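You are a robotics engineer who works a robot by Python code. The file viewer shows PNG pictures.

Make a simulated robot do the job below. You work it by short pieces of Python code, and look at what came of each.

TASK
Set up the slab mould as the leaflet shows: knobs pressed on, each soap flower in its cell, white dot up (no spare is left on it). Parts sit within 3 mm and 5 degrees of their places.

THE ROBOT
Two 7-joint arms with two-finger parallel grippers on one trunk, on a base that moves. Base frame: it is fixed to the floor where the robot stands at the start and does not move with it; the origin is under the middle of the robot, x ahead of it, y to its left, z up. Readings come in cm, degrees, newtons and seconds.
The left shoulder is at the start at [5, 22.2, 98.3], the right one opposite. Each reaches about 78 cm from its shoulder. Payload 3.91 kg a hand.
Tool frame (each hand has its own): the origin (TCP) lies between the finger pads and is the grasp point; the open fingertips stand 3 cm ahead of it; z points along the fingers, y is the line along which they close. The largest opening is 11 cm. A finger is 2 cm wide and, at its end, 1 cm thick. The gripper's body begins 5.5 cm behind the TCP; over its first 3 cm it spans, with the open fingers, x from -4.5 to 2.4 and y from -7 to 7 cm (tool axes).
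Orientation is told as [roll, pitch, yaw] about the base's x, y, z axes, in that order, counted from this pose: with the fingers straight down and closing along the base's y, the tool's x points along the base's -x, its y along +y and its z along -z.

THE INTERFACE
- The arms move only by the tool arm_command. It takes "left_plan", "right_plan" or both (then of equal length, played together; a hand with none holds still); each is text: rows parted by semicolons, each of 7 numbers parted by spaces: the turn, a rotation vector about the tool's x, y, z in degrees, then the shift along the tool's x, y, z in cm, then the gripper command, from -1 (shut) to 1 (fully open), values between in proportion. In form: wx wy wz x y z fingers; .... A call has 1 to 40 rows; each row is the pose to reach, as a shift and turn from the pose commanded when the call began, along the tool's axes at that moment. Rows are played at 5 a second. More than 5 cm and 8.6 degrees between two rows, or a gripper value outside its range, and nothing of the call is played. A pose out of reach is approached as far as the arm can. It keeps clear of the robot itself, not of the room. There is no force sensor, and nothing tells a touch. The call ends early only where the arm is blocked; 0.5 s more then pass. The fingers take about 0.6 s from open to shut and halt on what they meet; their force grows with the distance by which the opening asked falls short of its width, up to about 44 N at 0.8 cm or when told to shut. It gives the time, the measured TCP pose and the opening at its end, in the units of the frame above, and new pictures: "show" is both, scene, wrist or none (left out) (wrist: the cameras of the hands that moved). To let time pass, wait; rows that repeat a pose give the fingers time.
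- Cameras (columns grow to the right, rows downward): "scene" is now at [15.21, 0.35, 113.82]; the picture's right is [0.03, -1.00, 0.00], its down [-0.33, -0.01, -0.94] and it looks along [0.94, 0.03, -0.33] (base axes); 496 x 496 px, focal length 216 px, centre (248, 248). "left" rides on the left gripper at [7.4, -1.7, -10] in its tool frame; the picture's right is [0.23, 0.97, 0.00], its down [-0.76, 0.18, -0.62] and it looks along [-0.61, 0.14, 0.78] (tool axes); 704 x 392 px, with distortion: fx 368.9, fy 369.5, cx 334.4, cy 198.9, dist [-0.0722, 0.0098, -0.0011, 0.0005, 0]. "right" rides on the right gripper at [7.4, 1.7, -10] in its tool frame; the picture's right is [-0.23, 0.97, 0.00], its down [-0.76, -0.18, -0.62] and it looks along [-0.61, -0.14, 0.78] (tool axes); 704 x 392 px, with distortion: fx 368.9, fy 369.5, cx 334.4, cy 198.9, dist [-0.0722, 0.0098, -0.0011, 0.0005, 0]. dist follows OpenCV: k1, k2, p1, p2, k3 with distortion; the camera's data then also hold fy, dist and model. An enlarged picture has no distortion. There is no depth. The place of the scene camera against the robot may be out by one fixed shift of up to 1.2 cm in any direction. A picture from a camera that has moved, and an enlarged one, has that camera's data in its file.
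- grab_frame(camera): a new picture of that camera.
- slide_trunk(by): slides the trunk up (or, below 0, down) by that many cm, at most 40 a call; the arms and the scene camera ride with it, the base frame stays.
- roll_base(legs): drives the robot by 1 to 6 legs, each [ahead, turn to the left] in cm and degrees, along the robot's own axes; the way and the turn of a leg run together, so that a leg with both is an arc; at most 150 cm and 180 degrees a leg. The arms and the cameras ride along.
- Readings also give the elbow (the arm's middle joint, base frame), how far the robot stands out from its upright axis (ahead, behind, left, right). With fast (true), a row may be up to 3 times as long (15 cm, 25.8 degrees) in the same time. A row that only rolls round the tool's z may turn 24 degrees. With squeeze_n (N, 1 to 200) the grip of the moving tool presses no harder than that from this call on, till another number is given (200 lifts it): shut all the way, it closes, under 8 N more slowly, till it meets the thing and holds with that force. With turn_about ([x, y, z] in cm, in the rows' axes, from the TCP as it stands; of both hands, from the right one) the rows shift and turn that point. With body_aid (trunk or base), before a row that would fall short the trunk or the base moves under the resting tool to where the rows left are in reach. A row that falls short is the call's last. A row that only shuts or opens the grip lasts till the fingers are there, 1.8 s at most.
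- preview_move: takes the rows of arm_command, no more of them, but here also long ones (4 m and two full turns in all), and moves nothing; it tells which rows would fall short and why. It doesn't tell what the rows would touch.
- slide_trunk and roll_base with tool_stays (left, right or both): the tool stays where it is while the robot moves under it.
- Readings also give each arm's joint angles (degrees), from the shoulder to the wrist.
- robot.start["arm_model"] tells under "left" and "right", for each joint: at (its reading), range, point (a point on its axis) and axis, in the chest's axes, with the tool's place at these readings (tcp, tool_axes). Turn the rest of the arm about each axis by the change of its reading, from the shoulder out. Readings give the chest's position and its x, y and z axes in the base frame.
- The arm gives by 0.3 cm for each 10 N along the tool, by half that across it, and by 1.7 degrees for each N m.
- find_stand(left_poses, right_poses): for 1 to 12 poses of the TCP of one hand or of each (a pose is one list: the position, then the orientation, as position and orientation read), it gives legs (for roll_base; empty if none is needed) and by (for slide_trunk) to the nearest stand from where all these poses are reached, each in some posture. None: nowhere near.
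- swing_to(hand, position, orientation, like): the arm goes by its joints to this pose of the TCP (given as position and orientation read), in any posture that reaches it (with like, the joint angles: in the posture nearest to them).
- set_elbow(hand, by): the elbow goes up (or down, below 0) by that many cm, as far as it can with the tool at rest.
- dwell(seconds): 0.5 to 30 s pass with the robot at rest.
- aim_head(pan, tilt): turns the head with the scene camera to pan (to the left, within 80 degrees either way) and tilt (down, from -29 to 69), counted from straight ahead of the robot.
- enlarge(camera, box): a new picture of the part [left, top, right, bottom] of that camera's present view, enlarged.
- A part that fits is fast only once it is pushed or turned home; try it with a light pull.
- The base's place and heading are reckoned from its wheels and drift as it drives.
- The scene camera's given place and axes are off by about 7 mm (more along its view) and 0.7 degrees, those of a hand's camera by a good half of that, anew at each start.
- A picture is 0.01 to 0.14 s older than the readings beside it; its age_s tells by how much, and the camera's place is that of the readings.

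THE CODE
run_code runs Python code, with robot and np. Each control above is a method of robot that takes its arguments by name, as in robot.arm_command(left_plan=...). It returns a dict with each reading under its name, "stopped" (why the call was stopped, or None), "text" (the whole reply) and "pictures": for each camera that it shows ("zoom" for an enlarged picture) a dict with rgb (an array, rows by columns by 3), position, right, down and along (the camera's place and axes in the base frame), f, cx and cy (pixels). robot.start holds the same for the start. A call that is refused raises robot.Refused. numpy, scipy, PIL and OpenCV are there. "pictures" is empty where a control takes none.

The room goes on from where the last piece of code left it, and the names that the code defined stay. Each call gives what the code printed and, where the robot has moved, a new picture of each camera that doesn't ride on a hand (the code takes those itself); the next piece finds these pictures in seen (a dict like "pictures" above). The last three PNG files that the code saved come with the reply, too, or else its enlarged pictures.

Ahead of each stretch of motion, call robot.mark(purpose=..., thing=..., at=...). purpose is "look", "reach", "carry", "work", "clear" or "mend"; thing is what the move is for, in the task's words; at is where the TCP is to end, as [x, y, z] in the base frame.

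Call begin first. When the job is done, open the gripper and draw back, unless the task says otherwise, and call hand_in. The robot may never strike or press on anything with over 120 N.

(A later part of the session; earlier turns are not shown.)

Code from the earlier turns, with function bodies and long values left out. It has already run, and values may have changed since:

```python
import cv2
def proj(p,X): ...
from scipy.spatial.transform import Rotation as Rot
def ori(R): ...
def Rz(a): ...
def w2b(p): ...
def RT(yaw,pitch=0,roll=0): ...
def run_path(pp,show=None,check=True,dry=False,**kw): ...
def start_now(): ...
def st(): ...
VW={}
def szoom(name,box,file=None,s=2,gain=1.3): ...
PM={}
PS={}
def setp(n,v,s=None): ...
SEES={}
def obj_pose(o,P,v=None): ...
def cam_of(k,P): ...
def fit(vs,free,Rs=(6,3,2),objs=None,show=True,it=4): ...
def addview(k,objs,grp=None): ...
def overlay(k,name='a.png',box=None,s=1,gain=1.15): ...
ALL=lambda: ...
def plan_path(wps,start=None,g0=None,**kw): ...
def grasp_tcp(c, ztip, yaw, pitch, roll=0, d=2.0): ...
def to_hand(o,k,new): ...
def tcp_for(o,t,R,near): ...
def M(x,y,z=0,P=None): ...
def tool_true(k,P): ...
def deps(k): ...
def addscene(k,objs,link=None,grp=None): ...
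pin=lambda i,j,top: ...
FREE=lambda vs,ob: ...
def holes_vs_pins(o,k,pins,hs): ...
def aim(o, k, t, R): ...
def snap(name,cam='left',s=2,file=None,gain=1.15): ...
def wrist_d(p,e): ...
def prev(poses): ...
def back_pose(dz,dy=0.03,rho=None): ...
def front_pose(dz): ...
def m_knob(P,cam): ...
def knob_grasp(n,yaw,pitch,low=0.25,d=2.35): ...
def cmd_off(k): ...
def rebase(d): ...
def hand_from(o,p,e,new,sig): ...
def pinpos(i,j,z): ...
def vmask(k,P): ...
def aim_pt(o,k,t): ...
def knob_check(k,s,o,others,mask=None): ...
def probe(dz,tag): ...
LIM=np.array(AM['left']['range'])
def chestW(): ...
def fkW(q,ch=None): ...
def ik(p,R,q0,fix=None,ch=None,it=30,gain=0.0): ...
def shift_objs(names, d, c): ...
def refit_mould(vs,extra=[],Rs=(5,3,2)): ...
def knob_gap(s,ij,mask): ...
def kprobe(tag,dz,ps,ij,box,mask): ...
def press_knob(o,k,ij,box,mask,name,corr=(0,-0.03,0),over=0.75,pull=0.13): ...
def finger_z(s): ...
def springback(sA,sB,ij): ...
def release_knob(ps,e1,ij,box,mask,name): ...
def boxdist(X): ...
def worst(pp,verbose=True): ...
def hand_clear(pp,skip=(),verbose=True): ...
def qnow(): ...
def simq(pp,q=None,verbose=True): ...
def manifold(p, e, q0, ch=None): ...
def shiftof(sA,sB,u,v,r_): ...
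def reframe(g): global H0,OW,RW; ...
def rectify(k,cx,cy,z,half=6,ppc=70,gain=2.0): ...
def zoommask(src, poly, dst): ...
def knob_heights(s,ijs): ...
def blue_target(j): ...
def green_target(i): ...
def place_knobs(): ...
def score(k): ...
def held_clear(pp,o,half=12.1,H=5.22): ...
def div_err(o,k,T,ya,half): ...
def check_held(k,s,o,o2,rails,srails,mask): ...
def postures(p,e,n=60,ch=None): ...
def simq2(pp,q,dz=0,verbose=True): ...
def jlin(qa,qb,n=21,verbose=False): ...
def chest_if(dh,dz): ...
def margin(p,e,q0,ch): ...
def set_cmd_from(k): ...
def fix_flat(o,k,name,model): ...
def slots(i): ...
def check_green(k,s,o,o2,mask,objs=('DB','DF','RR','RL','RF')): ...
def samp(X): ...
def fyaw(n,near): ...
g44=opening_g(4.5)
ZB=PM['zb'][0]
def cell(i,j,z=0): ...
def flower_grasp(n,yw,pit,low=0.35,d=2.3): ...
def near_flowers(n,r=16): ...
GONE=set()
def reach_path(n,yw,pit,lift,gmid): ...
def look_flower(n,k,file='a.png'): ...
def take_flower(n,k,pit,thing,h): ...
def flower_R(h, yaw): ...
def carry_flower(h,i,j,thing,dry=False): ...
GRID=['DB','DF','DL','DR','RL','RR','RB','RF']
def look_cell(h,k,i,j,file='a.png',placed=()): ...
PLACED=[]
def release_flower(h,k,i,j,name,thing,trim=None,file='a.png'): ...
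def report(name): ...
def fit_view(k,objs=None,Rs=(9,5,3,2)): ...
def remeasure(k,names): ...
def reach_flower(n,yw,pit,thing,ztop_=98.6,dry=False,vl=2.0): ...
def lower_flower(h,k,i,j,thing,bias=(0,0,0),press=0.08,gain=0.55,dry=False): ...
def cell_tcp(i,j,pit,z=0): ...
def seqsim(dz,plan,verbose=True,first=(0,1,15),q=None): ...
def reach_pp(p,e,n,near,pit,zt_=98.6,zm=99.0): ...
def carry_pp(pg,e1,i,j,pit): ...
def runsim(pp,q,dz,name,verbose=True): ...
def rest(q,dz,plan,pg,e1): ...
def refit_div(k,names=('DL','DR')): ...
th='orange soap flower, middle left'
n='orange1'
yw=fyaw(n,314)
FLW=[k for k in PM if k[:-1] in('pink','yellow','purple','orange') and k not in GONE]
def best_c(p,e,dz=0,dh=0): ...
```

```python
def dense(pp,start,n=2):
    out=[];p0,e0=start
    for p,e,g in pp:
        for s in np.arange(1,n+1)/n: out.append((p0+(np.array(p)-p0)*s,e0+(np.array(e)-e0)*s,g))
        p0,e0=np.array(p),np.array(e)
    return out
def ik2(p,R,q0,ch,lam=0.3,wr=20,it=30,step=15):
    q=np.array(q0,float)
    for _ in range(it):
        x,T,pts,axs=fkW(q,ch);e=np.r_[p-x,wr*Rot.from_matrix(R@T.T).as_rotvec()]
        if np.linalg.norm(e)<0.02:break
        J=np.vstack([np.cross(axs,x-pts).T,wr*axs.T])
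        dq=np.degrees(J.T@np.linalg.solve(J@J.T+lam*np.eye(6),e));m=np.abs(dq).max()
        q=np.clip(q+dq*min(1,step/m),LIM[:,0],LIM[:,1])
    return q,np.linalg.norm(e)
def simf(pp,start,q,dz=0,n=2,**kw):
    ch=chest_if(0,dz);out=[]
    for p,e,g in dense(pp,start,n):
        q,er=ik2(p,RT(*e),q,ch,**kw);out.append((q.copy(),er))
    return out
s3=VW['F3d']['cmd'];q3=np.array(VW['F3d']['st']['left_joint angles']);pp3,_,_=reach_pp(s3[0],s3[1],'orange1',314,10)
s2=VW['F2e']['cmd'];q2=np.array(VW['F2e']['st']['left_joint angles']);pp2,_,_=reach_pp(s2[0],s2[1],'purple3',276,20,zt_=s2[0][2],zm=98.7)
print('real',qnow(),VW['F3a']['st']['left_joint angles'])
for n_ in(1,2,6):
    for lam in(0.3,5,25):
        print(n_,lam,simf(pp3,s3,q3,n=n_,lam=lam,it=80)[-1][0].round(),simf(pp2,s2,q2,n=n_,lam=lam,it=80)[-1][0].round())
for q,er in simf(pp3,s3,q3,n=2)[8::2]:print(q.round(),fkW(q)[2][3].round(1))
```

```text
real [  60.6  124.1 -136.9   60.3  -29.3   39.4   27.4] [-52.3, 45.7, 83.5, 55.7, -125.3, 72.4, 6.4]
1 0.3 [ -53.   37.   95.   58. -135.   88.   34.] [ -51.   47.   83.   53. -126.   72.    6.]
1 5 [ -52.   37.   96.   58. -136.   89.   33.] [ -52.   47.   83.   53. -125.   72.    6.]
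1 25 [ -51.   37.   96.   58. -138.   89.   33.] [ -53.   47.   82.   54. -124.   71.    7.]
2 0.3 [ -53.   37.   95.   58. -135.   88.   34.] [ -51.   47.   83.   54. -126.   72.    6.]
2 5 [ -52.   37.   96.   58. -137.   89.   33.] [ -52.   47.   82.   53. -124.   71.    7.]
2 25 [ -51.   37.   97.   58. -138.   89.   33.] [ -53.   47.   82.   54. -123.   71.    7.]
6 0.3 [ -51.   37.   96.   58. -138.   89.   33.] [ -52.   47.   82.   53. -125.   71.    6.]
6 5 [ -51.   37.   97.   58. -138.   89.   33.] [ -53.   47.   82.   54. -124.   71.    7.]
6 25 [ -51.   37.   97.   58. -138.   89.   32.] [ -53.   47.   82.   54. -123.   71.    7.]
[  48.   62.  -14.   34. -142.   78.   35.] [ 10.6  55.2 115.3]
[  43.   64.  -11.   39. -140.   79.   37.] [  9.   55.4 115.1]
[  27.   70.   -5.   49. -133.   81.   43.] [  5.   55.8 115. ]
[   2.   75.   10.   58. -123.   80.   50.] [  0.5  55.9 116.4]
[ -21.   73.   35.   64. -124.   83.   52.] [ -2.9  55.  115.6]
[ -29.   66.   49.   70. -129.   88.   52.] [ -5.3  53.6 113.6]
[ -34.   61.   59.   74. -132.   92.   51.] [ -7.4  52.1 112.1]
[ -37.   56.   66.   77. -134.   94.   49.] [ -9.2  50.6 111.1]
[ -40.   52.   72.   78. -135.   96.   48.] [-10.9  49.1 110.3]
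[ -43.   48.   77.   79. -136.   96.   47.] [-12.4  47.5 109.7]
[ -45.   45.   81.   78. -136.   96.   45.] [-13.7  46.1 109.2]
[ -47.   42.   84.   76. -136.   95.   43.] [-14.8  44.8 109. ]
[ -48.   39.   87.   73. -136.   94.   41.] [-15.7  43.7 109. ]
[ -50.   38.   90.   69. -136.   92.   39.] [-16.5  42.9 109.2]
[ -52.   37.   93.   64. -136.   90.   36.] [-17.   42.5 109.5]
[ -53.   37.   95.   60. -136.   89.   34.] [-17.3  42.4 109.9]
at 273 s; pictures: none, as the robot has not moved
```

```python
p0,e0=start_now();pg=flower_grasp('orange1',yw,10)
pp,p,e=carry_pp(pg,e0,-1,0,10);o=simq([(pg,e0,0)]+pp,verbose=False)
for x in o[::2]:print(x[0].round(),x[1].round(1),round(x[2],2))
q=o[-1][0];top=np.r_[p[:2],98.6];q=simq([(p+(top-p)*s,e,0) for s in(.3,.6,1)],q,verbose=False)[-1][0]
er,mf=manifold(top,e,q);print('at top',q.round(),fkW(q)[2][3].round(1))
pq,pg2,e2=reach_pp(top,e,'purple2',335,10)
for qq,E in mf[::2]:
    oo=simq(pq+[(pg2,e2,0)],qq,verbose=False);print(qq.round(),E.round(1),'->',oo[-1][0].round(),round(max(x[2] for x in oo),1))
```

```text
[  71.  121. -146.   55.  -29.   39.   26.] [-14.8  49.8 126.6] 0.01
[  55.  124. -131.   63.  -29.   40.   27.] [-13.9  49.3 131.3] 0.01
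[  42.  123. -116.   73.  -34.   37.   28.] [-11.3  50.2 133.9] 0.0
[  32.  122. -101.   78.  -40.   38.   30.] [ -8.9  51.1 135.2] 0.0
[ 26. 120. -86.  78. -46.  42.  31.] [ -6.6  52.2 135.3] 0.0
[ 19. 114. -69.  73. -54.  47.  34.] [ -4.   54.  133.4] 0.0
[ 14. 107. -60.  69. -60.  50.  36.] [ -2.5  55.3 130.6] 0.0
[ 14. 106. -60.  68. -60.  49.  36.] [ -2.3  55.5 129.9] 0.02
[ 13. 103. -61.  66. -61.  47.  37.] [ -1.9  55.9 128.3] 0.02
[ 12.  99. -61.  64. -62.  45.  37.] [ -1.5  56.2 126.6] 0.02
at top [ 14. 108. -59.  69. -59.  51.  36.] [ -2.6  55.1 131.1]
[-65. 135. -63.  69.  57.  50. -25.] [ 17.7  52.8 131.2] -> [ -33.   86. -122.   98.  106.   60.  -54.] 0.0
[-59. 133. -61.  69.  48.  46. -22.] [ 16.1  53.1 132.4] -> [ -12.   84. -145.   98.  108.   62.  -53.] 0.0
[-54. 131. -59.  69.  39.  43. -17.] [ 14.5  53.4 133.4] -> [ -12.   84. -145.   98.  108.   62.  -53.] 0.0
[-49. 129. -57.  69.  30.  41. -13.] [ 13.   53.7 134.1] -> [  56.  147. -147.   99.  -66.   21.   69.] 3.4
[-44. 127. -55.  69.  21.  39.  -7.] [ 11.4  53.9 134.6] -> [  56.  147. -147.   99.  -66.   21.   69.] 3.4
[-39. 125. -54.  69.  12.  38.  -2.] [  9.8  54.2 135. ] -> [  56.  147. -147.   99.  -66.   21.   69.] 3.4
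[-35. 123. -53.  69.   2.  38.   4.] [  8.3  54.4 135.1] -> [  56.  147. -147.   99.  -66.   21.   69.] 3.4
[-30. 121. -52.  69.  -7.  38.   9.] [  6.8  54.5 135.1] -> [  56.  147. -147.   99.  -66.   21.   69.] 3.4
[-25. 119. -52.  69. -16.  39.  15.] [  5.2  54.7 134.9] -> [  56.  147. -147.   99.  -66.   21.   69.] 3.4
[-19. 117. -52.  69. -25.  40.  20.] [  3.7  54.8 134.6] -> [  56.  147. -147.   99.  -66.   21.   69.] 3.4
[-13. 115. -52.  69. -34.  42.  24.] [  2.2  55.  134.1] -> [  56.  147. -147.   99.  -66.   21.   69.] 3.4
[ -6. 113. -53.  69. -42.  44.  29.] [  0.7  55.  133.4] -> [  56.  147. -147.   99.  -66.   21.   69.] 3.4
[  2. 111. -55.  69. -49.  47.  32.] [ -0.7  55.1 132.5] -> [  56.  147. -147.   99.  -66.   21.   69.] 3.4
[ 10. 109. -58.  69. -56.  49.  35.] [ -2.   55.1 131.6] -> [  56.  147. -147.   99.  -66.   21.   69.] 3.4
[ 19. 107. -61.  69. -62.  52.  37.] [ -3.1  55.1 130.6] -> [  56.  147. -147.   99.  -66.   21.   69.] 3.4
[ 28. 106. -66.  69. -68.  55.  39.] [ -4.   55.1 129.5] -> [  56.  147. -147.   99.  -66.   21.   69.] 3.4
[ 37. 105. -71.  69. -72.  58.  40.] [ -4.7  55.1 128.5] -> [  56.  147. -147.   99.  -66.   21.   69.] 3.4
[ 47. 104. -76.  69. -76.  60.  41.] [ -5.4  55.  127.5] -> [  56.  147. -147.   99.  -66.   21.   69.] 3.4
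[ 56. 104. -82.  69. -80.  62.  41.] [ -5.9  55.  126.6] -> [  56.  147. -147.   99.  -66.   21.   69.] 3.4
[ 66. 104. -88.  69. -84.  65.  42.] [ -6.3  54.9 125.6] -> [  56.  147. -147.   99.  -66.   21.   69.] 3.4
[ 76. 104. -94.  69. -87.  67.  42.] [ -6.7  54.8 124.6] -> [  56.  147. -147.   99.  -66.   21.   69.] 3.4
[  85.  104. -100.   69.  -90.   69.   42.] [ -6.9  54.7 123.6] -> [  56.  147. -147.   99.  -66.   21.   69.] 3.4
[  95.  104. -105.   69.  -94.   72.   42.] [ -7.2  54.6 122.5] -> [  56.  147. -147.   99.  -66.   21.   69.] 3.4
[ 104.  105. -111.   69.  -98.   75.   42.] [ -7.3  54.5 121.3] -> [  56.  147. -147.   99.  -66.   21.   69.] 3.4
[ 114.  106. -116.   69. -102.   77.   41.] [ -7.3  54.3 119.9] -> [  56.  147. -147.   99.  -66.   21.   69.] 3.4
[ 124.  108. -120.   69. -106.   81.   40.] [ -7.3  54.1 118.5] -> [  56.  147. -147.   99.  -66.   21.   69.] 3.4
[ 133.  110. -124.   69. -111.   84.   39.] [ -7.   53.9 116.8] -> [  56.  147. -147.   99.  -66.   21.   69.] 3.4
[ 142.  112. -126.   69. -117.   88.   37.] [ -6.5  53.6 115.1] -> [  56.  147. -147.   99.  -66.   21.   69.] 3.4
[ 151.  115. -128.   69. -123.   92.   35.] [ -5.7  53.3 113.3] -> [  56.  147. -147.   99.  -66.   21.   69.] 3.4
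[ 159.  118. -128.   69. -130.   95.   32.] [ -4.6  53.  111.5] -> [  56.  147. -147.   99.  -66.   21.   69.] 3.4
[ 166.  120. -128.   69. -138.   99.   29.] [ -3.2  52.6 109.9] -> [  56.  147. -147.   99.  -66.   21.   69.] 3.4
at 273 s; pictures: none, as the robot has not moved
```

```python
def swingsim(qa,qb,verbose=True,n=11):
    out=[]
    for s in np.linspace(0,1,n):
        q=qa+(qb-qa)*s;x,T,pts,axs=fkW(q);e=ori(T)[::-1].copy();out.append((x,e,0))
        if verbose:print(round(s,1),x.round(1),'ypr',e.round(),'tip',(x+3*T[:,2]).round(1),'elb',pts[3].round(),hand_clear([(x,e,0)],verbose=False))
    return out
qa=q.copy()
for zs,ze in((98.6,97),):
    qa=simq([(np.r_[top[:2],zs],e,0)],q,verbose=False)[-1][0]
    pe=np.r_[pg2[:2],ze];qb,er=ik(pe,RT(*e2),np.array([-50,-6,108,100,-138,98,42.]),it=100);print(qa.round(),qb.round(),er);swingsim(qa,qb)
# the same from over the tray
ps=np.array([-8,70,99.]);es=np.array([290,10,0.]);pth=plan_path([(ps,es,0)],start=(top,e),g0=0);qa=simq(pth,q,verbose=False)[-1][0];print(qa.round());swingsim(qa,qb);
```

```text
[ 14. 108. -59.  69. -59.  51.  36.] [ -53.   -5.  112.  103. -133.  105.   44.] 0.0010947374744337424
0.0 [10.4 80.3 98.6] ypr [-92.  10.   0.] tip [10.5 80.8 95.6] elb [ -3.  55. 131.] (8.5, 'wall', 0)
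0.1 [19.7 73.4 93. ] ypr [-103.    1.    5.] tip [19.9 73.4 90. ] elb [ -1.  56. 126.] (3.6, 'mould', 0)
0.2 [25.9 66.6 89.9] ypr [-111.   -6.   12.] tip [26.4 66.1 86.9] elb [ -0.  56. 120.] (0.0, 'mould', 0)
0.3 [29.3 61.7 88.7] ypr [-115.   -9.   20.] tip [30.  60.9 85.9] elb [ -1.  55. 115.] (0.0, 'mould', 0)
0.4 [29.8 59.6 88.6] ypr [-114.  -10.   27.] tip [30.9 58.6 86. ] elb [ -2.  53. 110.] (0.0, 'mould', 0)
0.5 [27.2 60.1 88.5] ypr [-108.  -11.   30.] tip [28.5 59.1 85.9] elb [ -5.  50. 106.] (0.0, 'mould', 0)
0.6 [20.8 62.  87.8] ypr [-97. -11.  30.] tip [22.2 61.3 85.3] elb [ -8.  45. 103.] (0.0, 'mould', 0)
0.7 [10.4 63.5 87. ] ypr [-82. -11.  26.] tip [11.8 63.2 84.4] elb [-11.  40. 102.] (0.0, 'mould', 0)
0.8 [-3.3 62.6 87.3] ypr [-64.  -8.  18.] tip [-2.3 62.6 84.5] elb [-15.  34. 102.] (1.3, 'tray', 0)
0.9 [-18.5  57.4  90.2] ypr [-45.  -1.   9.] tip [-18.1  57.7  87.2] elb [-17.  28. 103.] (5.8, 'tray', 0)
1.0 [-32.3  47.7  97. ] ypr [-25.  10.   0.] tip [-32.8  47.9  94. ] elb [-19.  21. 106.] (12.7, 'tray', 0)
[ 27. 132. -99.  97. -45.  29.  38.]
0.0 [-8. 70. 99.] ypr [-70.  10.  -0.] tip [-8.2 70.5 96. ] elb [ -9.  48. 140.] (11.0, 'mould', 0)
0.1 [ 6.7 67.  93.8] ypr [-93.  -1.   1.] tip [ 6.7 67.  90.8] elb [ -5.  53. 135.] (5.0, 'mould', 0)
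0.2 [18.3 60.3 90.2] ypr [-112.   -8.    8.] tip [18.5 59.8 87.2] elb [ -2.  56. 129.] (2.2, 'mould', 0)
0.3 [26.7 53.5 89.3] ypr [-125.  -10.   18.] tip [27.2 52.6 86.5] elb [ -0.  57. 123.] (1.6, 'hamper', 0)
0.4 [32.  49.6 90.5] ypr [-131.   -8.   27.] tip [32.8 48.5 87.9] elb [ -0.  56. 116.] (1.4, 'hamper', 0)
0.5 [33.8 50.3 92.3] ypr [-128.   -5.   34.] tip [35.  49.1 89.8] elb [ -2.  53. 110.] (2.2, 'hamper', 0)
0.6 [30.7 54.8 92.7] ypr [-116.   -3.   37.] tip [32.3 53.9 90.3] elb [ -5.  49. 105.] (2.3, 'hamper', 0)
0.7 [21.3 60.6 91.3] ypr [-98.  -4.  34.] tip [23.  60.2 88.8] elb [ -9.  43. 102.] (1.1, 'mould', 0)
0.8 [ 5.6 63.5 89.5] ypr [-76.  -4.  25.] tip [ 6.9 63.6 86.8] elb [-13.  37. 102.] (2.5, 'mould', 0)
0.9 [-14.1  59.6  90.5] ypr [-51.  -0.  12.] tip [-13.6  60.   87.5] elb [-17.  29. 103.] (5.7, 'tray', 0)
1.0 [-32.3  47.7  97. ] ypr [-25.  10.   0.] tip [-32.8  47.9  94. ] elb [-19.  21. 106.] (12.7, 'tray', 0)
at 273 s; pictures: none, as the robot has not moved
```

```python
p0,e0=start_now()
for pit in(3,0,-3,-6):
    e1=np.array([yw,pit,0.]);pg=flower_grasp('orange1',yw,pit);o=simq([(p0+(pg-p0)*s,e0+(e1-e0)*s,0) for s in(.25,.5,.75,1)],verbose=False);q=o[-1][0]
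    print('pit',pit,'pick',q.round(),round(max(x[2] for x in o),2),'margin',round(margin(pg,e1,q,chestW())[0],1))
    pp,p,e=carry_pp(pg,e1,-1,0,pit);q=runsim(pp,q,0,'carry');print('   wrist d',round(wrist_d(p,e),1),hand_clear([(p,e,0)],skip=('mould',),verbose=False))
    top=np.r_[p[:2],98.6];q=simq([(p+(top-p)*s,e,0) for s in(.3,.6,1)],q,verbose=False)[-1][0]
    er,mf=manifold(top,e,q);print('   at top',q.round(),fkW(q)[2][3].round(1))
    pq,pg2,e2=reach_pp(top,e,'purple2',335,10)
    for qq,E in mf[::max(1,len(mf)//9)]:
        oo=simq(pq+[(pg2,e2,0)],qq,verbose=False);print('     ',qq.round(),E.round(1),'->',oo[-1][0].round(),round(max(x[2] for x in oo),1))
```

```text
pit 3 pick [  87.  123. -145.   41.  -41.   56.   25.] 0.0 margin 17.6
   carry end [ 34.  93. -73.  52. -64.  59.  29.] margin 8 elb min 123.4 err 0.02 maxstep 11
   wrist d 54.3 (7.0, 'wall', 0)
   at top [ 37. 100. -67.  58. -68.  68.  32.] [ -3.2  55.8 126.6]
      [-63. 129. -60.  58.  44.  58. -16.] [ 15.1  54.2 130.4] -> [ -17.   85. -140.   98.  108.   61.  -53.] 0.0
      [-48. 123. -52.  58.  16.  52.  -4.] [ 10.5  54.9 132.6] -> [  56.  147. -147.   99.  -66.   21.   69.] 3.4
      [-32. 116. -46.  58. -11.  51.  10.] [  5.8  55.5 132.8] -> [  56.  147. -147.   99.  -66.   21.   69.] 3.4
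      [-12. 109. -46.  58. -37.  56.  22.] [  1.4  55.8 131.2] -> [  56.  147. -147.   99.  -66.   21.   69.] 3.4
      [ 14. 103. -54.  58. -58.  63.  30.] [ -1.8  55.9 128.6] -> [  56.  147. -147.   99.  -66.   21.   69.] 3.4
      [ 42. 100. -70.  58. -70.  68.  33.] [ -3.4  55.8 126.3] -> [  56.  147. -147.   99.  -66.   21.   69.] 3.4
      [ 71.  99. -90.  58. -79.  73.  34.] [ -4.3  55.7 124.3] -> [  56.  147. -147.   99.  -66.   21.   69.] 3.4
      [  99.  100. -110.   58.  -87.   78.   35.] [ -4.8  55.5 122.3] -> [  56.  147. -147.   99.  -66.   21.   69.] 3.4
      [ 128.  103. -126.   58.  -99.   84.   34.] [ -4.9  55.2 119.5] -> [  56.  147. -147.   99.  -66.   21.   69.] 3.4
      [ 155.  109. -135.   58. -117.   94.   31.] [ -3.9  54.6 115.2] -> [  56.  147. -147.   99.  -66.   21.   69.] 3.4
pit 0 pick [  94.  122. -146.   32.  -43.   63.   22.] 0.0 margin 19.6
   carry end [ 39.  90. -75.  47. -63.  64.  26.] margin 6 elb min 122.3 err 0.01 maxstep 12
   wrist d 55.4 (6.5, 'wall', 0)
   at top [ 43.  97. -69.  53. -70.  73.  30.] [ -2.6  56.1 125.3]
      [-64. 127. -58.  53.  40.  62. -13.] [ 14.1  54.7 129.6] -> [ -14.   84. -143.   98.  108.   62.  -53.] 0.0
      [-49. 120. -48.  53.  13.  57.  -1.] [  9.7  55.4 131.5] -> [  56.  147. -147.   99.  -66.   21.   69.] 3.4
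      [-32. 113. -42.  53. -15.  58.  11.] [  5.2  55.9 131.4] -> [  56.  147. -147.   99.  -66.   21.   69.] 3.4
      [-12. 105. -41.  53. -41.  62.  22.] [  1.1  56.2 129.6] -> [  56.  147. -147.   99.  -66.   21.   69.] 3.4
      [ 15.  99. -50.  53. -60.  69.  28.] [ -1.5  56.2 127.1] -> [  56.  147. -147.   99.  -66.   21.   69.] 3.4
      [ 43.  97. -69.  53. -70.  73.  30.] [ -2.6  56.1 125.3] -> [  56.  147. -147.   99.  -66.   21.   69.] 3.4
      [ 71.  96. -90.  53. -77.  76.  31.] [ -3.1  56.  123.9] -> [  56.  147. -147.   99.  -66.   21.   69.] 3.4
      [  99.   97. -111.   53.  -84.   80.   31.] [ -3.5  55.9 122.5] -> [  56.  147. -147.   99.  -66.   21.   69.] 3.4
      [ 128.  100. -130.   53.  -93.   85.   32.] [ -3.7  55.7 120.4] -> [  56.  147. -147.   99.  -66.   21.   69.] 3.4
      [ 156.  106. -140.   53. -110.   93.   30.] [ -3.1  55.2 116.7] -> [  56.  147. -147.   99.  -66.   21.   69.] 3.4
pit -3 pick [ 107.  120. -147.   19.  -50.   72.   18.] 0.01 margin 16.6
   carry end [ 45.  87. -80.  39. -62.  69.  22.] margin 6 elb min 120.5 err 0.01 maxstep 14
   wrist d 56.5 (5.6, 'wall', 0)
   at top [ 52.  94. -74.  47. -72.  79.  27.] [ -1.6  56.4 123.9]
      [-64. 123. -54.  47.  34.  67.  -9.] [ 12.7  55.3 128.9] -> [ -12.   84. -145.   98.  108.   62.  -53.] 0.0
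      [-49. 117. -43.  47.   6.  63.   2.] [  8.6  55.9 130.2] -> [  56.  147. -147.   99.  -66.   21.   69.] 3.4
      [-33. 109. -35.  47. -22.  64.  13.] [  4.3  56.3 129.7] -> [  56.  147. -147.   99.  -66.   21.   69.] 3.4
      [-13. 101. -32.  47. -48.  70.  22.] [  0.8  56.5 127.5] -> [  56.  147. -147.   99.  -66.   21.   69.] 3.4
      [ 15.  96. -45.  47. -63.  75.  26.] [ -0.9  56.4 125.3] -> [  56.  147. -147.   99.  -66.   21.   69.] 3.4
      [ 43.  94. -66.  47. -70.  78.  27.] [ -1.5  56.4 124.2] -> [  56.  147. -147.   99.  -66.   21.   69.] 3.4
      [ 70.  94. -89.  47. -75.  80.  27.] [ -1.8  56.3 123.5] -> [  56.  147. -147.   99.  -66.   21.   69.] 3.4
      [  97.   94. -112.   47.  -79.   82.   28.] [ -2.   56.3 122.7] -> [  56.  147. -147.   99.  -66.   21.   69.] 3.4
      [ 125.   95. -134.   47.  -85.   84.   28.] [ -2.2  56.2 121.6] -> [  56.  147. -147.   99.  -66.   21.   69.] 3.4
pit -6 pick [ 104.  122. -143.   17.  -52.   75.   19.] 5.28 margin -1.1
   carry end [ 170.  114. -147.   47. -119.   91.   24.] margin 0 elb min 112.4 err 30.65 maxstep 76
   wrist d 57.6 (4.8, 'wall', 0)
   at top [ 170.  106. -147.   46. -114.   99.   25.] [ -1.3  55.5 116.2]
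      [ 170.  106. -147.   46. -114.   99.   25.] [ -1.3  55.5 116.2] -> [  56.  147. -147.   99.  -66.   21.   69.] 3.4
at 273 s; pictures: none, as the robot has not moved
```

```python
p0,e0=start_now()
for pit in(10,4):
    e1=np.array([yw,pit,0.]);pg=flower_grasp('orange1',yw,pit);o=simq([(p0+(pg-p0)*s,e0+(e1-e0)*s,0) for s in(.25,.5,.75,1)],verbose=False);q=o[-1][0]
    pp,p,e=carry_pp(pg,e1,-1,0,pit);qb=runsim(pp,q,0,f'carry {pit}')
    for dx,dy,pe in((0,0,-8),(2,1,-5),(4,1,-2),(6,2,4)):
        top=np.r_[p[:2],98.0];P2=top+[dx,dy,0.6];E2=np.array([268.1,pe,0]);Em=e+(E2-e)*0.45
        pth=dense([(p+[0,0,3.],e,0),(top,Em,0),(P2,E2,0)],(p,e),3);q=simq(pth,qb,verbose=False)[-1][0]
        er,mf=manifold(P2,E2,q);print('   ',dx,dy,pe,'at top',q.round(),fkW(q)[2][3].round(1),'d',round(wrist_d(P2,E2),1),hand_clear([(P2,E2,0)],skip=('mould',),verbose=False),'manifold ends',mf[0][0].round(),mf[0][1][2].round(1),mf[-1][0].round(),mf[-1][1][2].round(1))
```

```text
carry 10 end [ 13.  99. -61.  64. -62.  45.  37.] margin 7 elb min 126.6 err 0.02 maxstep 10
    0 0 -8 at top [ 19.  90. -38.  40. -72.  85.  23.] [ -0.   56.6 122.9] d 56.4 (5.0, 'wall', 0) manifold ends [ 125.   90. -143.   40.  -72.   86.   24.] 122.8 [-66. 119. -47.  40.  27.  74.  -5.] 127.7
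    2 1 -5 at top [ 23.  85. -30.  38. -85.  87.  25.] [  1.   56.7 121.1] d 56.7 (4.7, 'wall', 0) manifold ends [ 118.   86. -143.   38.  -66.   81.   24.] 123.6 [  29.   63.   38.   38. -160.  107.   13.] 113.3
    4 1 -2 at top [ 21.  85. -27.  43. -88.  85.  30.] [  1.   56.7 121.1] d 56.0 (5.4, 'wall', 0) manifold ends [ 122.   86. -145.   43.  -70.   78.   29.] 123.8 [  29.   60.   38.   43. -162.  107.   15.] 112.2
    6 2 4 at top [ 20.  84. -23.  46. -94.  81.  35.] [  1.1  56.7 120.6] d 55.4 (5.5, 'wall', 0) manifold ends [ 123.   86. -146.   46.  -75.   73.   34.] 124.0 [  28.   59.   35.   46. -160.  102.   19.] 111.5
   carry 4 end [ 28.  94. -68.  54. -63.  57.  30.] margin 6 elb min 123.9 err 0.02 maxstep 11
    0 0 -8 at top [ 35.  89. -52.  38. -74.  86.  23.] [  0.3  56.7 122.5] d 56.7 (4.8, 'wall', 0) manifold ends [ 122.   89. -144.   38.  -69.   85.   22.] 123.1 [  27.   63.   43.   38. -162.  110.   10.] 113.1
    2 1 -5 at top [ 39.  86. -48.  36. -83.  87.  24.] [  1.5  56.8 121.4] d 56.9 (4.5, 'wall', 0) manifold ends [ 116.   85. -145.   36.  -63.   80.   23.] 123.8 [  31.   63.   37.   36. -161.  106.   12.] 113.7
    4 1 -2 at top [ 38.  86. -46.  41. -85.  84.  29.] [  1.4  56.8 121.5] d 56.3 (5.2, 'wall', 0) manifold ends [ 121.   85. -147.   41.  -68.   77.   28.] 124.0 [  30.   61.   36.   41. -161.  106.   15.] 112.6
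    6 2 4 at top [ 37.  85. -44.  45. -90.  79.  34.] [  1.5  56.8 121.3] d 55.7 (5.2, 'wall', 0) manifold ends [ 121.   85. -144.   45.  -73.   72.   33.] 124.1 [  30.   59.   35.   45. -161.  102.   18.] 111.7
at 273 s; pictures: none, as the robot has not moved
```

```python
n='orange1';take_flower(n,'F4a',10,th,'hF4');carry_flower('hF4',-1,0,th,dry=True)
```

```text
t 275.3 TCP [-26.629  72.731  90.1  ] ypr [314.678  10.     -0.2  ] open 3.25 q [69.9, 120.8, -145.5, 55.0, -29.0, 38.9, 26.6] elb [-14.524  49.664 126.72 ] chest [  4.294   4.39  123.47 ] base [31.26, -35.61, -67.1]
hF4 [ 0.227  0.    -3.585 -9.252 -3.81  67.808]
hover [10.44  80.305 97.948] [268.146  10.      0.   ] d 50.6
rows 12 sim end q [ 15. 107. -60.  69. -60.  50.  36.] elbow min 128.2 err 0.01
hand body clearance (8.2, 'mould', 11)
flower bottom over mould >= 94.38
every row is in reach
at 275 s; pictures: scene
```

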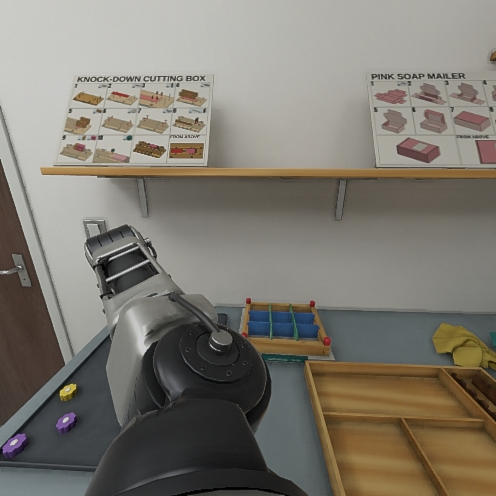

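```python
r=carry_flower('hF4',-1,0,th);look_cell('hF4','F4b',-1,0,placed=PLACED);lower_flower('hF4','F4b',-1,0,th,dry=True)
```

```text
hover [10.44  80.305 97.948] [268.146  10.      0.   ] d 50.6
rows 12 sim end q [ 15. 107. -60.  69. -60.  50.  36.] elbow min 128.2 err 0.01
hand body clearance (8.2, 'mould', 11)
flower bottom over mould >= 94.38
every row is in reach
None
t 278.2 TCP [10.51  80.071 98.18 ] ypr [268.178  10.1    -0.4  ] open 3.25 q [14.8, 107.9, -59.5, 69.6, -61.0, 50.8, 37.7] elb [ -2.752  55.087 130.66 ] chest [  4.134   4.46  123.24 ] base [31.26, -35.61, -67.1]
F4b dv [ 0.044  0.146 -0.038  0.023  0.065  0.024]
in-hand change [ 0.044 -0.012  0.028 -0.133 -0.237  0.337] | flower - cell [ 0.008 -0.12   6.281] phase err 0.4 tilt [0.2 0.1] cmd off [ 0.045 -0.079  0.14 ]
F4b hF4:40/0.22 DB:87/0.66 DF:66/0.35 DL:46/0.40 DR:80/0.82 RL:61/0.41 RR:54/0.57 RF:6/0.64 C_pink_BL:21/0.41 C_yellow_BM:46/0.45 C_purple_BR:32/1.02
sim [ 13.  99. -61.  64. -63.  46.  37.] 0.02
at 278 s; pictures: scene, a.png
```

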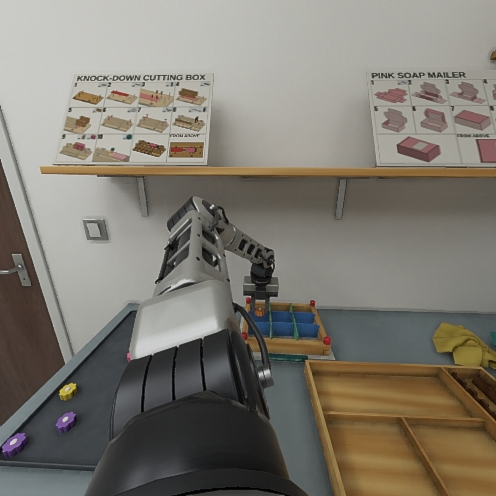

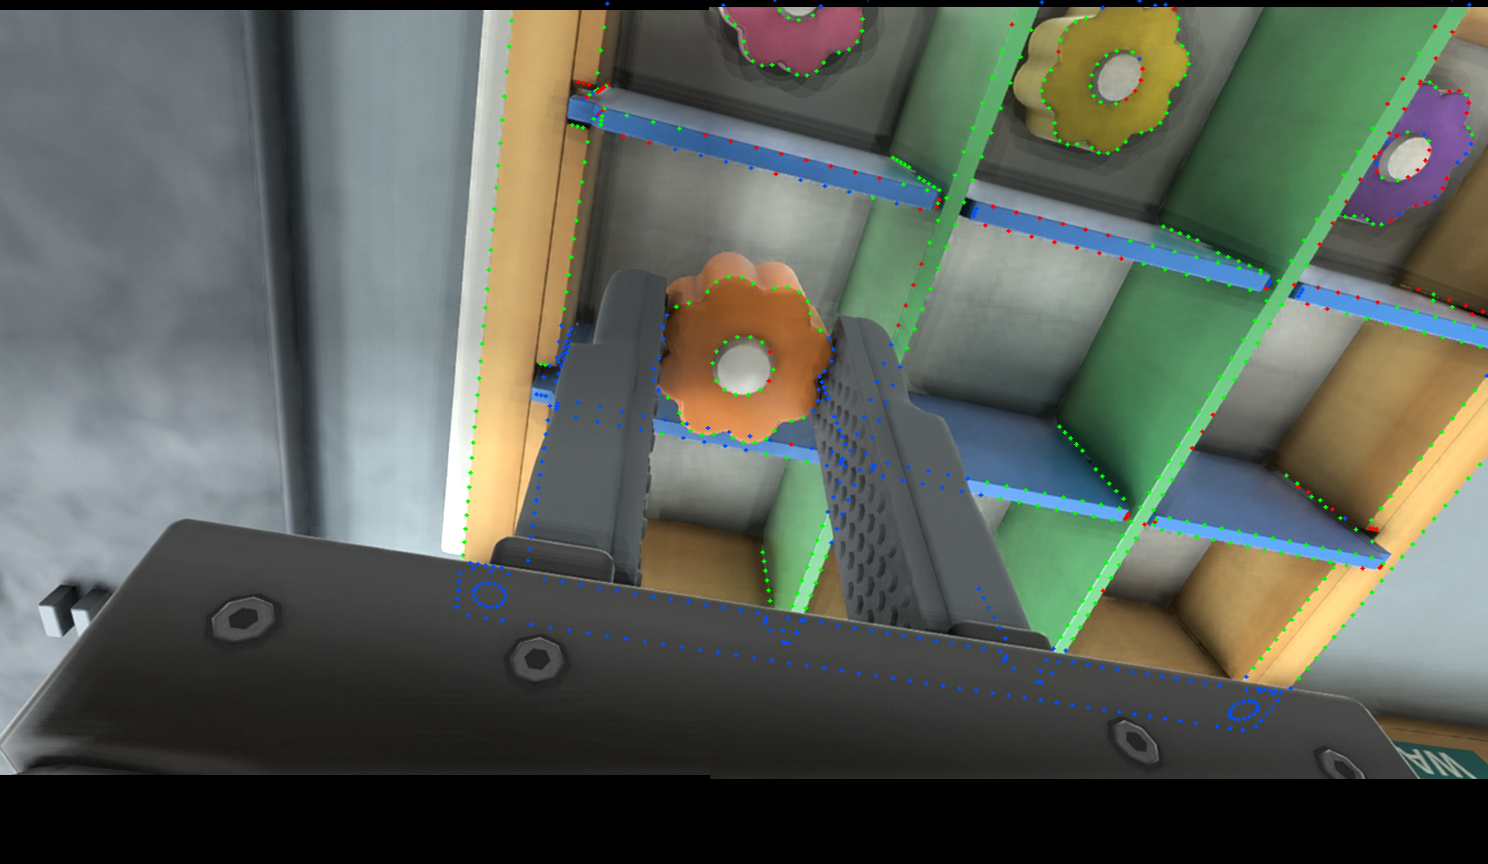

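```python
def free_fit(k,h=None,ij=None):
    D=[d for d in('DL','DR','DB','DF') if d in SEES[k]];old={d:PM[d].copy() for d in D};keep=list(SEES[k])
    for d in D: PS.pop(d,None);setp(d,old[d],[.06,.01,.15] if d[1] in'LR' else [.01,.06,.15])
    if h:
        c=cam_of(k,PM);t,R=obj_pose(h,PM,k);a=np.radians(np.arange(0,360,15));X=np.concatenate([t+np.c_[1.9*np.cos(a),1.9*np.sin(a),z+0*a]@R.T for z in(0,1.8)]);VW[k]['mask']=[cv2.convexHull(proj(c,X).astype(np.float32))[:,0]];SEES[k]=[o for o in keep if o!=h]
    fit([k],['dv'+k]+D,Rs=(6,4,3,2),show=False);VW[k]['mask']=[];SEES[k]=keep
    for d in D: PS.pop(d,None)
    print('dividers',{d:(Rz(PM['base'][2]).T@(np.r_[PM[d][:2],ZB]-M(0,0,0)))[:2].round(2).tolist() for d in D},'dv',PM['dv'+k].round(2))
    if h:
        t,R=obj_pose(h,PM,k);print('flower - cell',(Rz(PM['base'][2]).T@(t-cell(*ij))).round(3))
free_fit('F4b','hF4',(-1,0));overlay('F4b','a.png')
```

```text
dividers {'DL': [-3.97, -0.04], 'DR': [4.01, -0.04], 'DB': [0.04, 3.18], 'DF': [0.03, -3.23]} dv [ 0.07  0.17  0.02 -0.12  0.26  0.07]
flower - cell [ 0.024 -0.104  6.337]
F4b hF4:40/0.22 DB:101/0.44 DF:67/0.25 DL:46/0.22 DR:80/0.18 RL:61/0.27 RR:55/0.25 RF:6/0.28 C_pink_BL:21/0.37 C_yellow_BM:47/0.36 C_purple_BR:37/1.00
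at 278 s; pictures: a.png
```

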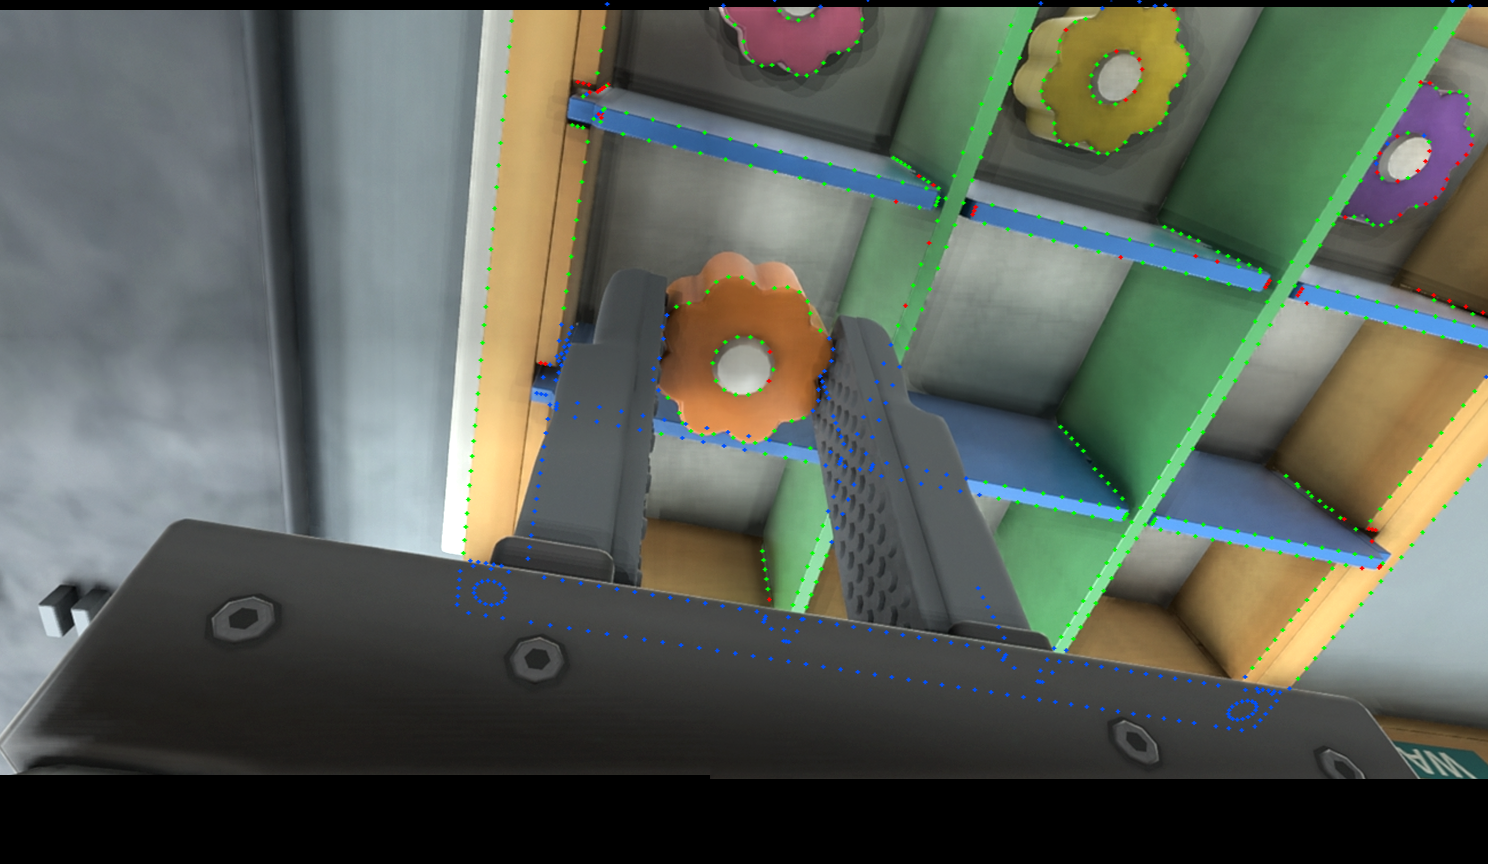

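```python
lower_flower('hF4','F4b',-1,0,th,gain=0.55,press=0.03);look_cell('hF4','F4c',-1,0,placed=PLACED);free_fit('F4c','hF4',(-1,0))
```

```text
sim [ 13.  99. -61.  64. -63.  46.  37.] 0.02
None
t 279.8 TCP [10.398 80.234 92.   ] ypr [268.178  10.     -0.3  ] open 3.25 q [12.5, 99.6, -60.6, 64.6, -63.1, 45.8, 37.8] elb [ -1.714  56.124 126.76 ] chest [  4.13    4.441 123.24 ] base [31.25, -35.61, -67.1]
F4c dv [-0.037  0.08   0.01  -0.064  0.168 -0.042]
in-hand change [ 0.001 -0.006  0.001  0.031  0.073 -0.261] | flower - cell [-0.058 -0.06   0.092] phase err 0.2 tilt [0.4 0.2] cmd off [ 0.002 -0.065  0.319]
F4c hF4:40/0.34 DB:63/0.49 DF:15/0.28 DL:36/0.27 DR:25/0.41 RL:49/0.61 RR:2/0.45 C_pink_BL:20/0.28 C_yellow_BM:40/0.52
dividers {'DL': [-3.96, -0.04], 'DR': [4.0, -0.04], 'DB': [0.03, 3.18], 'DF': [0.03, -3.24]} dv [-0.04  0.08  0.02 -0.02  0.23 -0.05]
flower - cell [-0.061 -0.06   0.099]
at 280 s; pictures: scene, a.png
```

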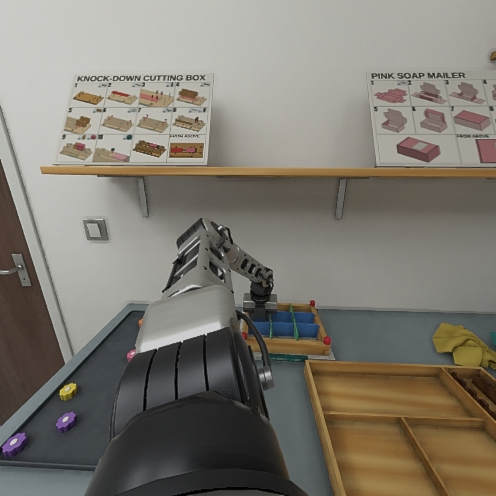

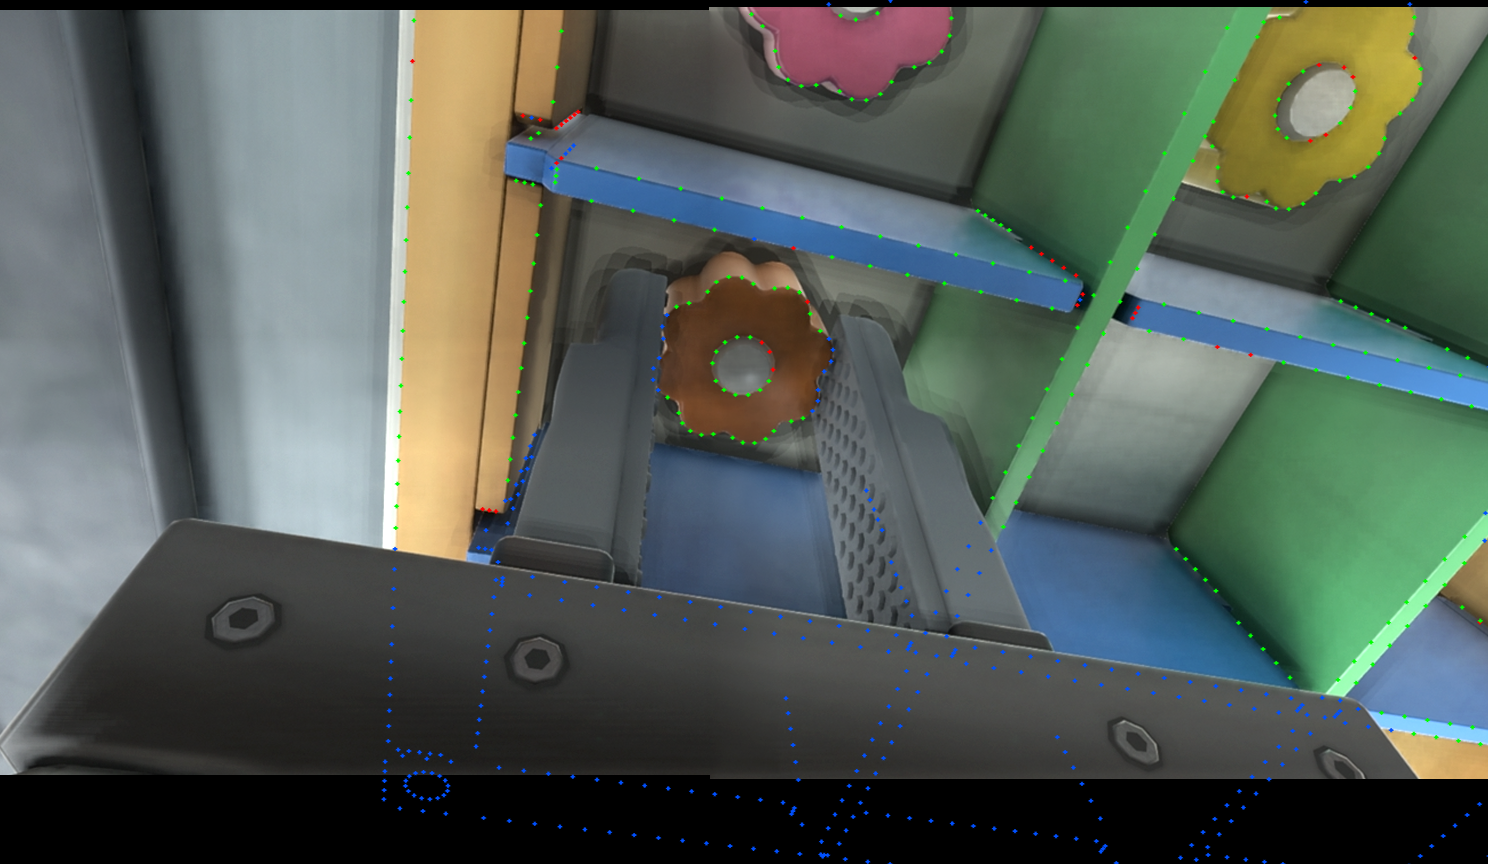

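```python
g36=3.76/5.5-1
release_flower('hF4','F4d',-1,0,'C_orange_ML',th);free_fit('F4d');report('C_orange_ML')
```

```text
t 280.7 TCP [10.435 80.268 91.77 ] ypr [268.178   9.9    -0.3  ] open 3.77 q [12.5, 99.6, -60.6, 64.7, -63.1, 45.6, 37.9] elb [ -1.714  56.124 126.76 ] chest [  4.136   4.47  123.24 ] base [31.26, -35.61, -67.1]
F4d dv [-0.098  0.043 -0.156 -0.124 -0.604  0.151]
C_orange_ML (-1, 0) offset cm [ 0.04  -0.034] turn 0.2
F4d C_orange_ML:48/0.77 DB:59/0.21 DF:15/0.48 DL:34/0.60 DR:22/0.45 RL:30/0.35 RR:2/1.85 C_pink_BL:17/0.68 C_yellow_BM:33/0.60
dividers {'DL': [-3.91, -0.03], 'DR': [3.93, -0.03], 'DB': [0.03, 3.18], 'DF': [0.03, -3.17]} dv [-0.08  0.05 -0.13  0.06 -0.2   0.12]
C_orange_ML (-1, 0) offset cm [ 0.04  -0.034] turn 0.2
at 281 s; pictures: scene, a.png
```

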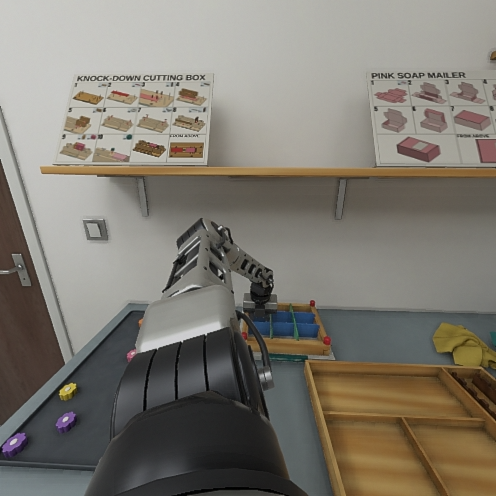

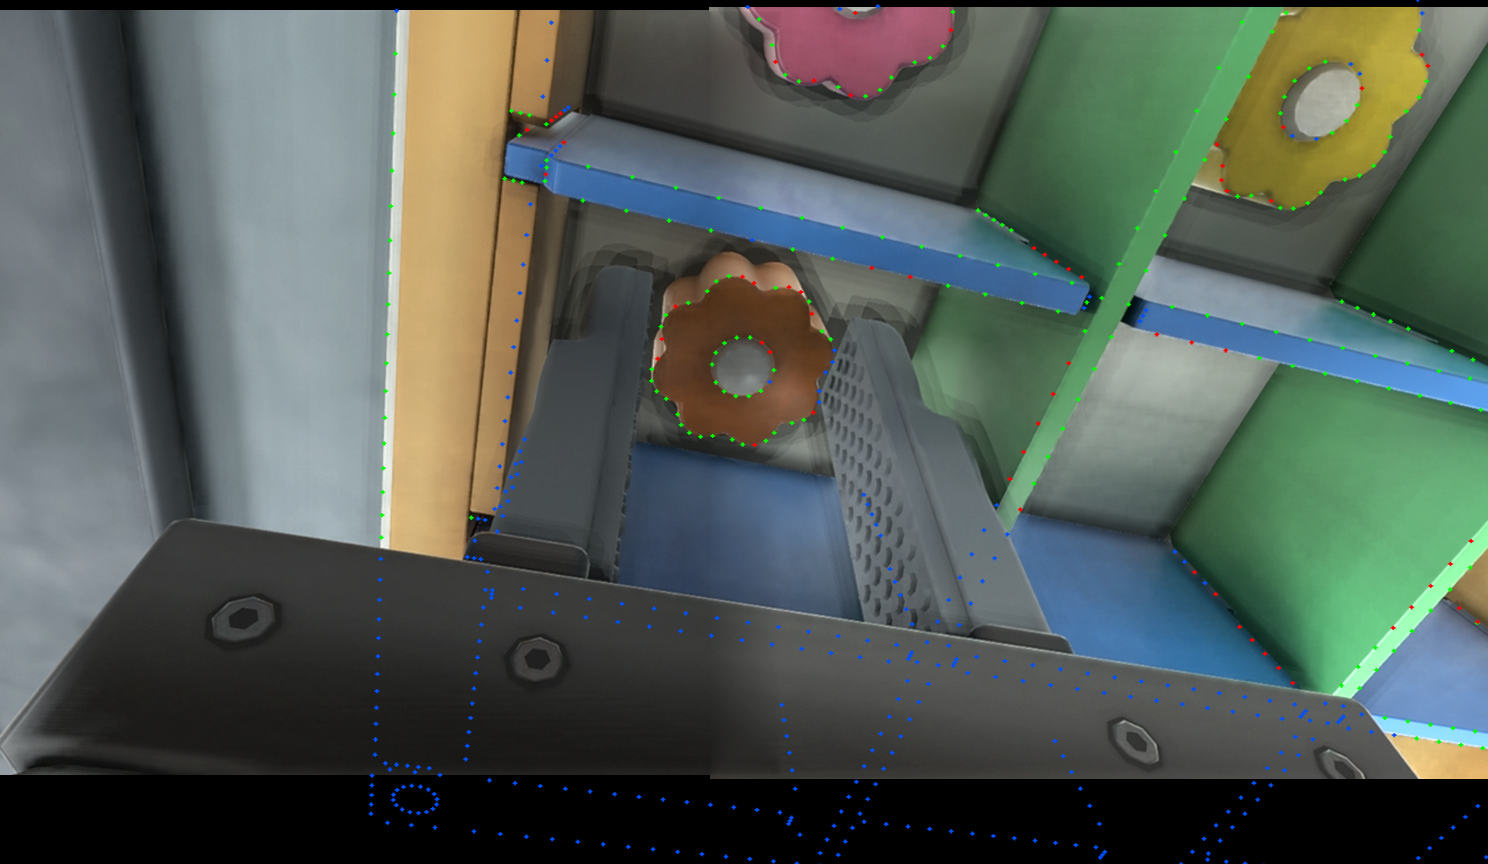

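```python
p0,e0=start_now();top=np.r_[p0[:2],97.8]
for dx,dy,pe in((4,1,-2),(5,1.5,-3),(6,1.5,-2)):
    P2=top+[dx,dy,0.9];E2=np.array([e0[0],pe,0]);d=E2-e0
    pth=[(p0+[0,0,0.7],e0,g36),(p0+[0,0,2.2],e0,g36),(p0+[0,0,4.0],e0+0.15*d,g36),(p0+[0,0,5.6],e0+0.35*d,g36),(top+[dx*.3,dy*.3,0.55],e0+0.6*d,g44),(top+[dx*.75,dy*.75,0.85],e0+0.87*d,g44),(P2,E2,g44)]
    o=simq(dense(pth,(p0,e0),2),verbose=False);q=o[-1][0];er,mf=manifold(P2,E2,q)
    print(dx,dy,pe,q.round(),fkW(q)[2][3].round(1),'d',round(wrist_d(P2,E2),1),hand_clear(pth,skip=('mould',),verbose=False),run_path(pth,dry=True))
    if dx==5:
        pth5=pth;pq,pg2,e2=reach_pp(P2,E2,'purple2',335,10,zt_=P2[2])
        for qq,E in mf[len(mf)//2::2]:
            oo=simq(pq+[(pg2,e2,0)],qq,verbose=False);print('     ',qq.round(),E.round(1),'->',oo[-1][0].round(),oo[-1][1].round(),round(max(x[2] for x in oo),1))
```

```text
4 1 -2 [ 23.  86. -28.  43. -88.  85.  30.] [  0.8  56.8 120.9] d 56.0 (5.3, 'wall', 6) every row is in reach
5 1.5 -3 [  35.   79.  -26.   36. -102.   91.   27.] [  3.2  56.7 119. ] d 57.0 (4.6, 'wall', 6) every row is in reach
      [ 48.  82. -50.  36. -91.  87.  28.] [  3.1  56.9 120.4] -> [  56.  147. -147.  100.  -65.   20.   69.] [-20.  39. 136.] 3.3
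      [ 42.  81. -40.  36. -94.  89.  27.] [  3.1  56.9 119.9] -> [  56.  147. -147.  100.  -65.   20.   69.] [-20.  39. 136.] 3.3
      [ 37.  80. -31.  36. -99.  90.  27.] [  3.2  56.8 119.3] -> [  56.  147. -147.  100.  -65.   20.   69.] [-20.  39. 136.] 3.3
      [  33.   78.  -21.   36. -105.   92.   27.] [  3.3  56.7 118.6] -> [  56.  147. -147.  100.  -65.   20.   69.] [-20.  39. 136.] 3.3
      [  31.   76.  -12.   36. -111.   94.   26.] [  3.5  56.6 117.8] -> [ -49.   -8.  105.   99. -137.   95.   43.] [-17.  20. 104.] 0.0
      [  29.   74.   -3.   36. -119.   96.   25.] [  3.9  56.4 116.9] -> [ -49.   -8.  105.   99. -137.   95.   42.] [-17.  20. 104.] 0.0
      [  29.   71.    5.   36. -127.   98.   24.] [  4.5  56.2 116.1] -> [ -49.   -8.  105.   99. -137.   94.   43.] [-18.  20. 104.] 0.0
      [  31.   69.   12.   36. -136.  100.   22.] [  5.2  56.  115.3] -> [ -49.   -8.  105.   99. -137.   95.   42.] [-17.  20. 104.] 0.0
      [  32.   66.   19.   36. -144.  102.   20.] [  6.   55.8 114.6] -> [ -50.   -8.  104.   99. -136.   94.   43.] [-18.  20. 104.] 0.0
      [  35.   64.   25.   36. -154.  104.   17.] [  6.9  55.5 114.1] -> [ -49.   -8.  105.   99. -137.   95.   42.] [-17.  20. 104.] 0.0
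      [  38.   61.   31.   36. -163.  105.   15.] [  7.9  55.3 113.7] -> [ -49.   -8.  105.   99. -136.   94.   43.] [-18.  20. 104.] 0.0
6 1.5 -2 [  36.   78.  -25.   36. -104.   91.   29.] [  3.5  56.7 118.7] d 56.9 (4.8, 'wall', 6) every row is in reach
at 281 s; pictures: scene
```

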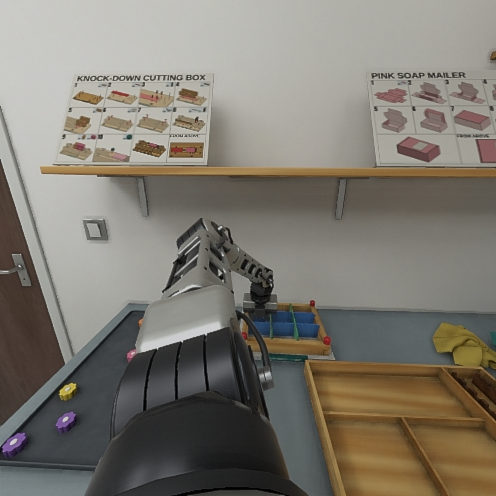

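```python
robot.mark(purpose='clear',thing=th,at=[round(float(v),2) for v in w2b(pth5[-1][0])]);r=run_path(pth5);print(r['stopped']);st()
k='F4e';snap(k);addview(k,GRID+PLACED);PS['dv'+k]=PS['dvB2f'];SEES[k]=[o for o in GRID+PLACED if o!='C_orange_ML'];fit_view(k);free_fit(k)
SEES[k]=['C_orange_ML'];fit([k],['C_orange_ML'],Rs=(8,5,3,2),show=False);report('C_orange_ML');SEES[k]=GRID+PLACED;overlay(k,'a.png')
```

```text
None
t 282.9 TCP [15.319 81.733 98.96 ] ypr [268.378  -3.2     0.1  ] open 4.49 q [35.5, 80.4, -29.4, 36.6, -98.4, 90.3, 28.1] elb [  2.844  56.988 119.4  ] chest [  4.106   4.476 123.2  ] base [31.25, -35.61, -67.1]
F4e dv [-0.044  0.04  -0.037 -0.169  0.049  0.181]
dividers {'DL': [-3.89, -0.03], 'DR': [3.99, -0.03], 'DB': [0.03, 3.18], 'DF': [0.04, -3.21]} dv [-0.02  0.03 -0.01 -0.07  0.14  0.17]
C_orange_ML (-1, 0) offset cm [ 0.003 -0.067] turn 0.6
F4e DB:112/0.73 DF:69/0.26 DL:83/0.22 DR:54/0.12 RL:81/0.55 RR:85/0.25 RF:70/0.37 C_yellow_BM:27/0.35 C_purple_BR:50/0.53 C_orange_ML:52/0.34
at 283 s; pictures: scene, a.png
```

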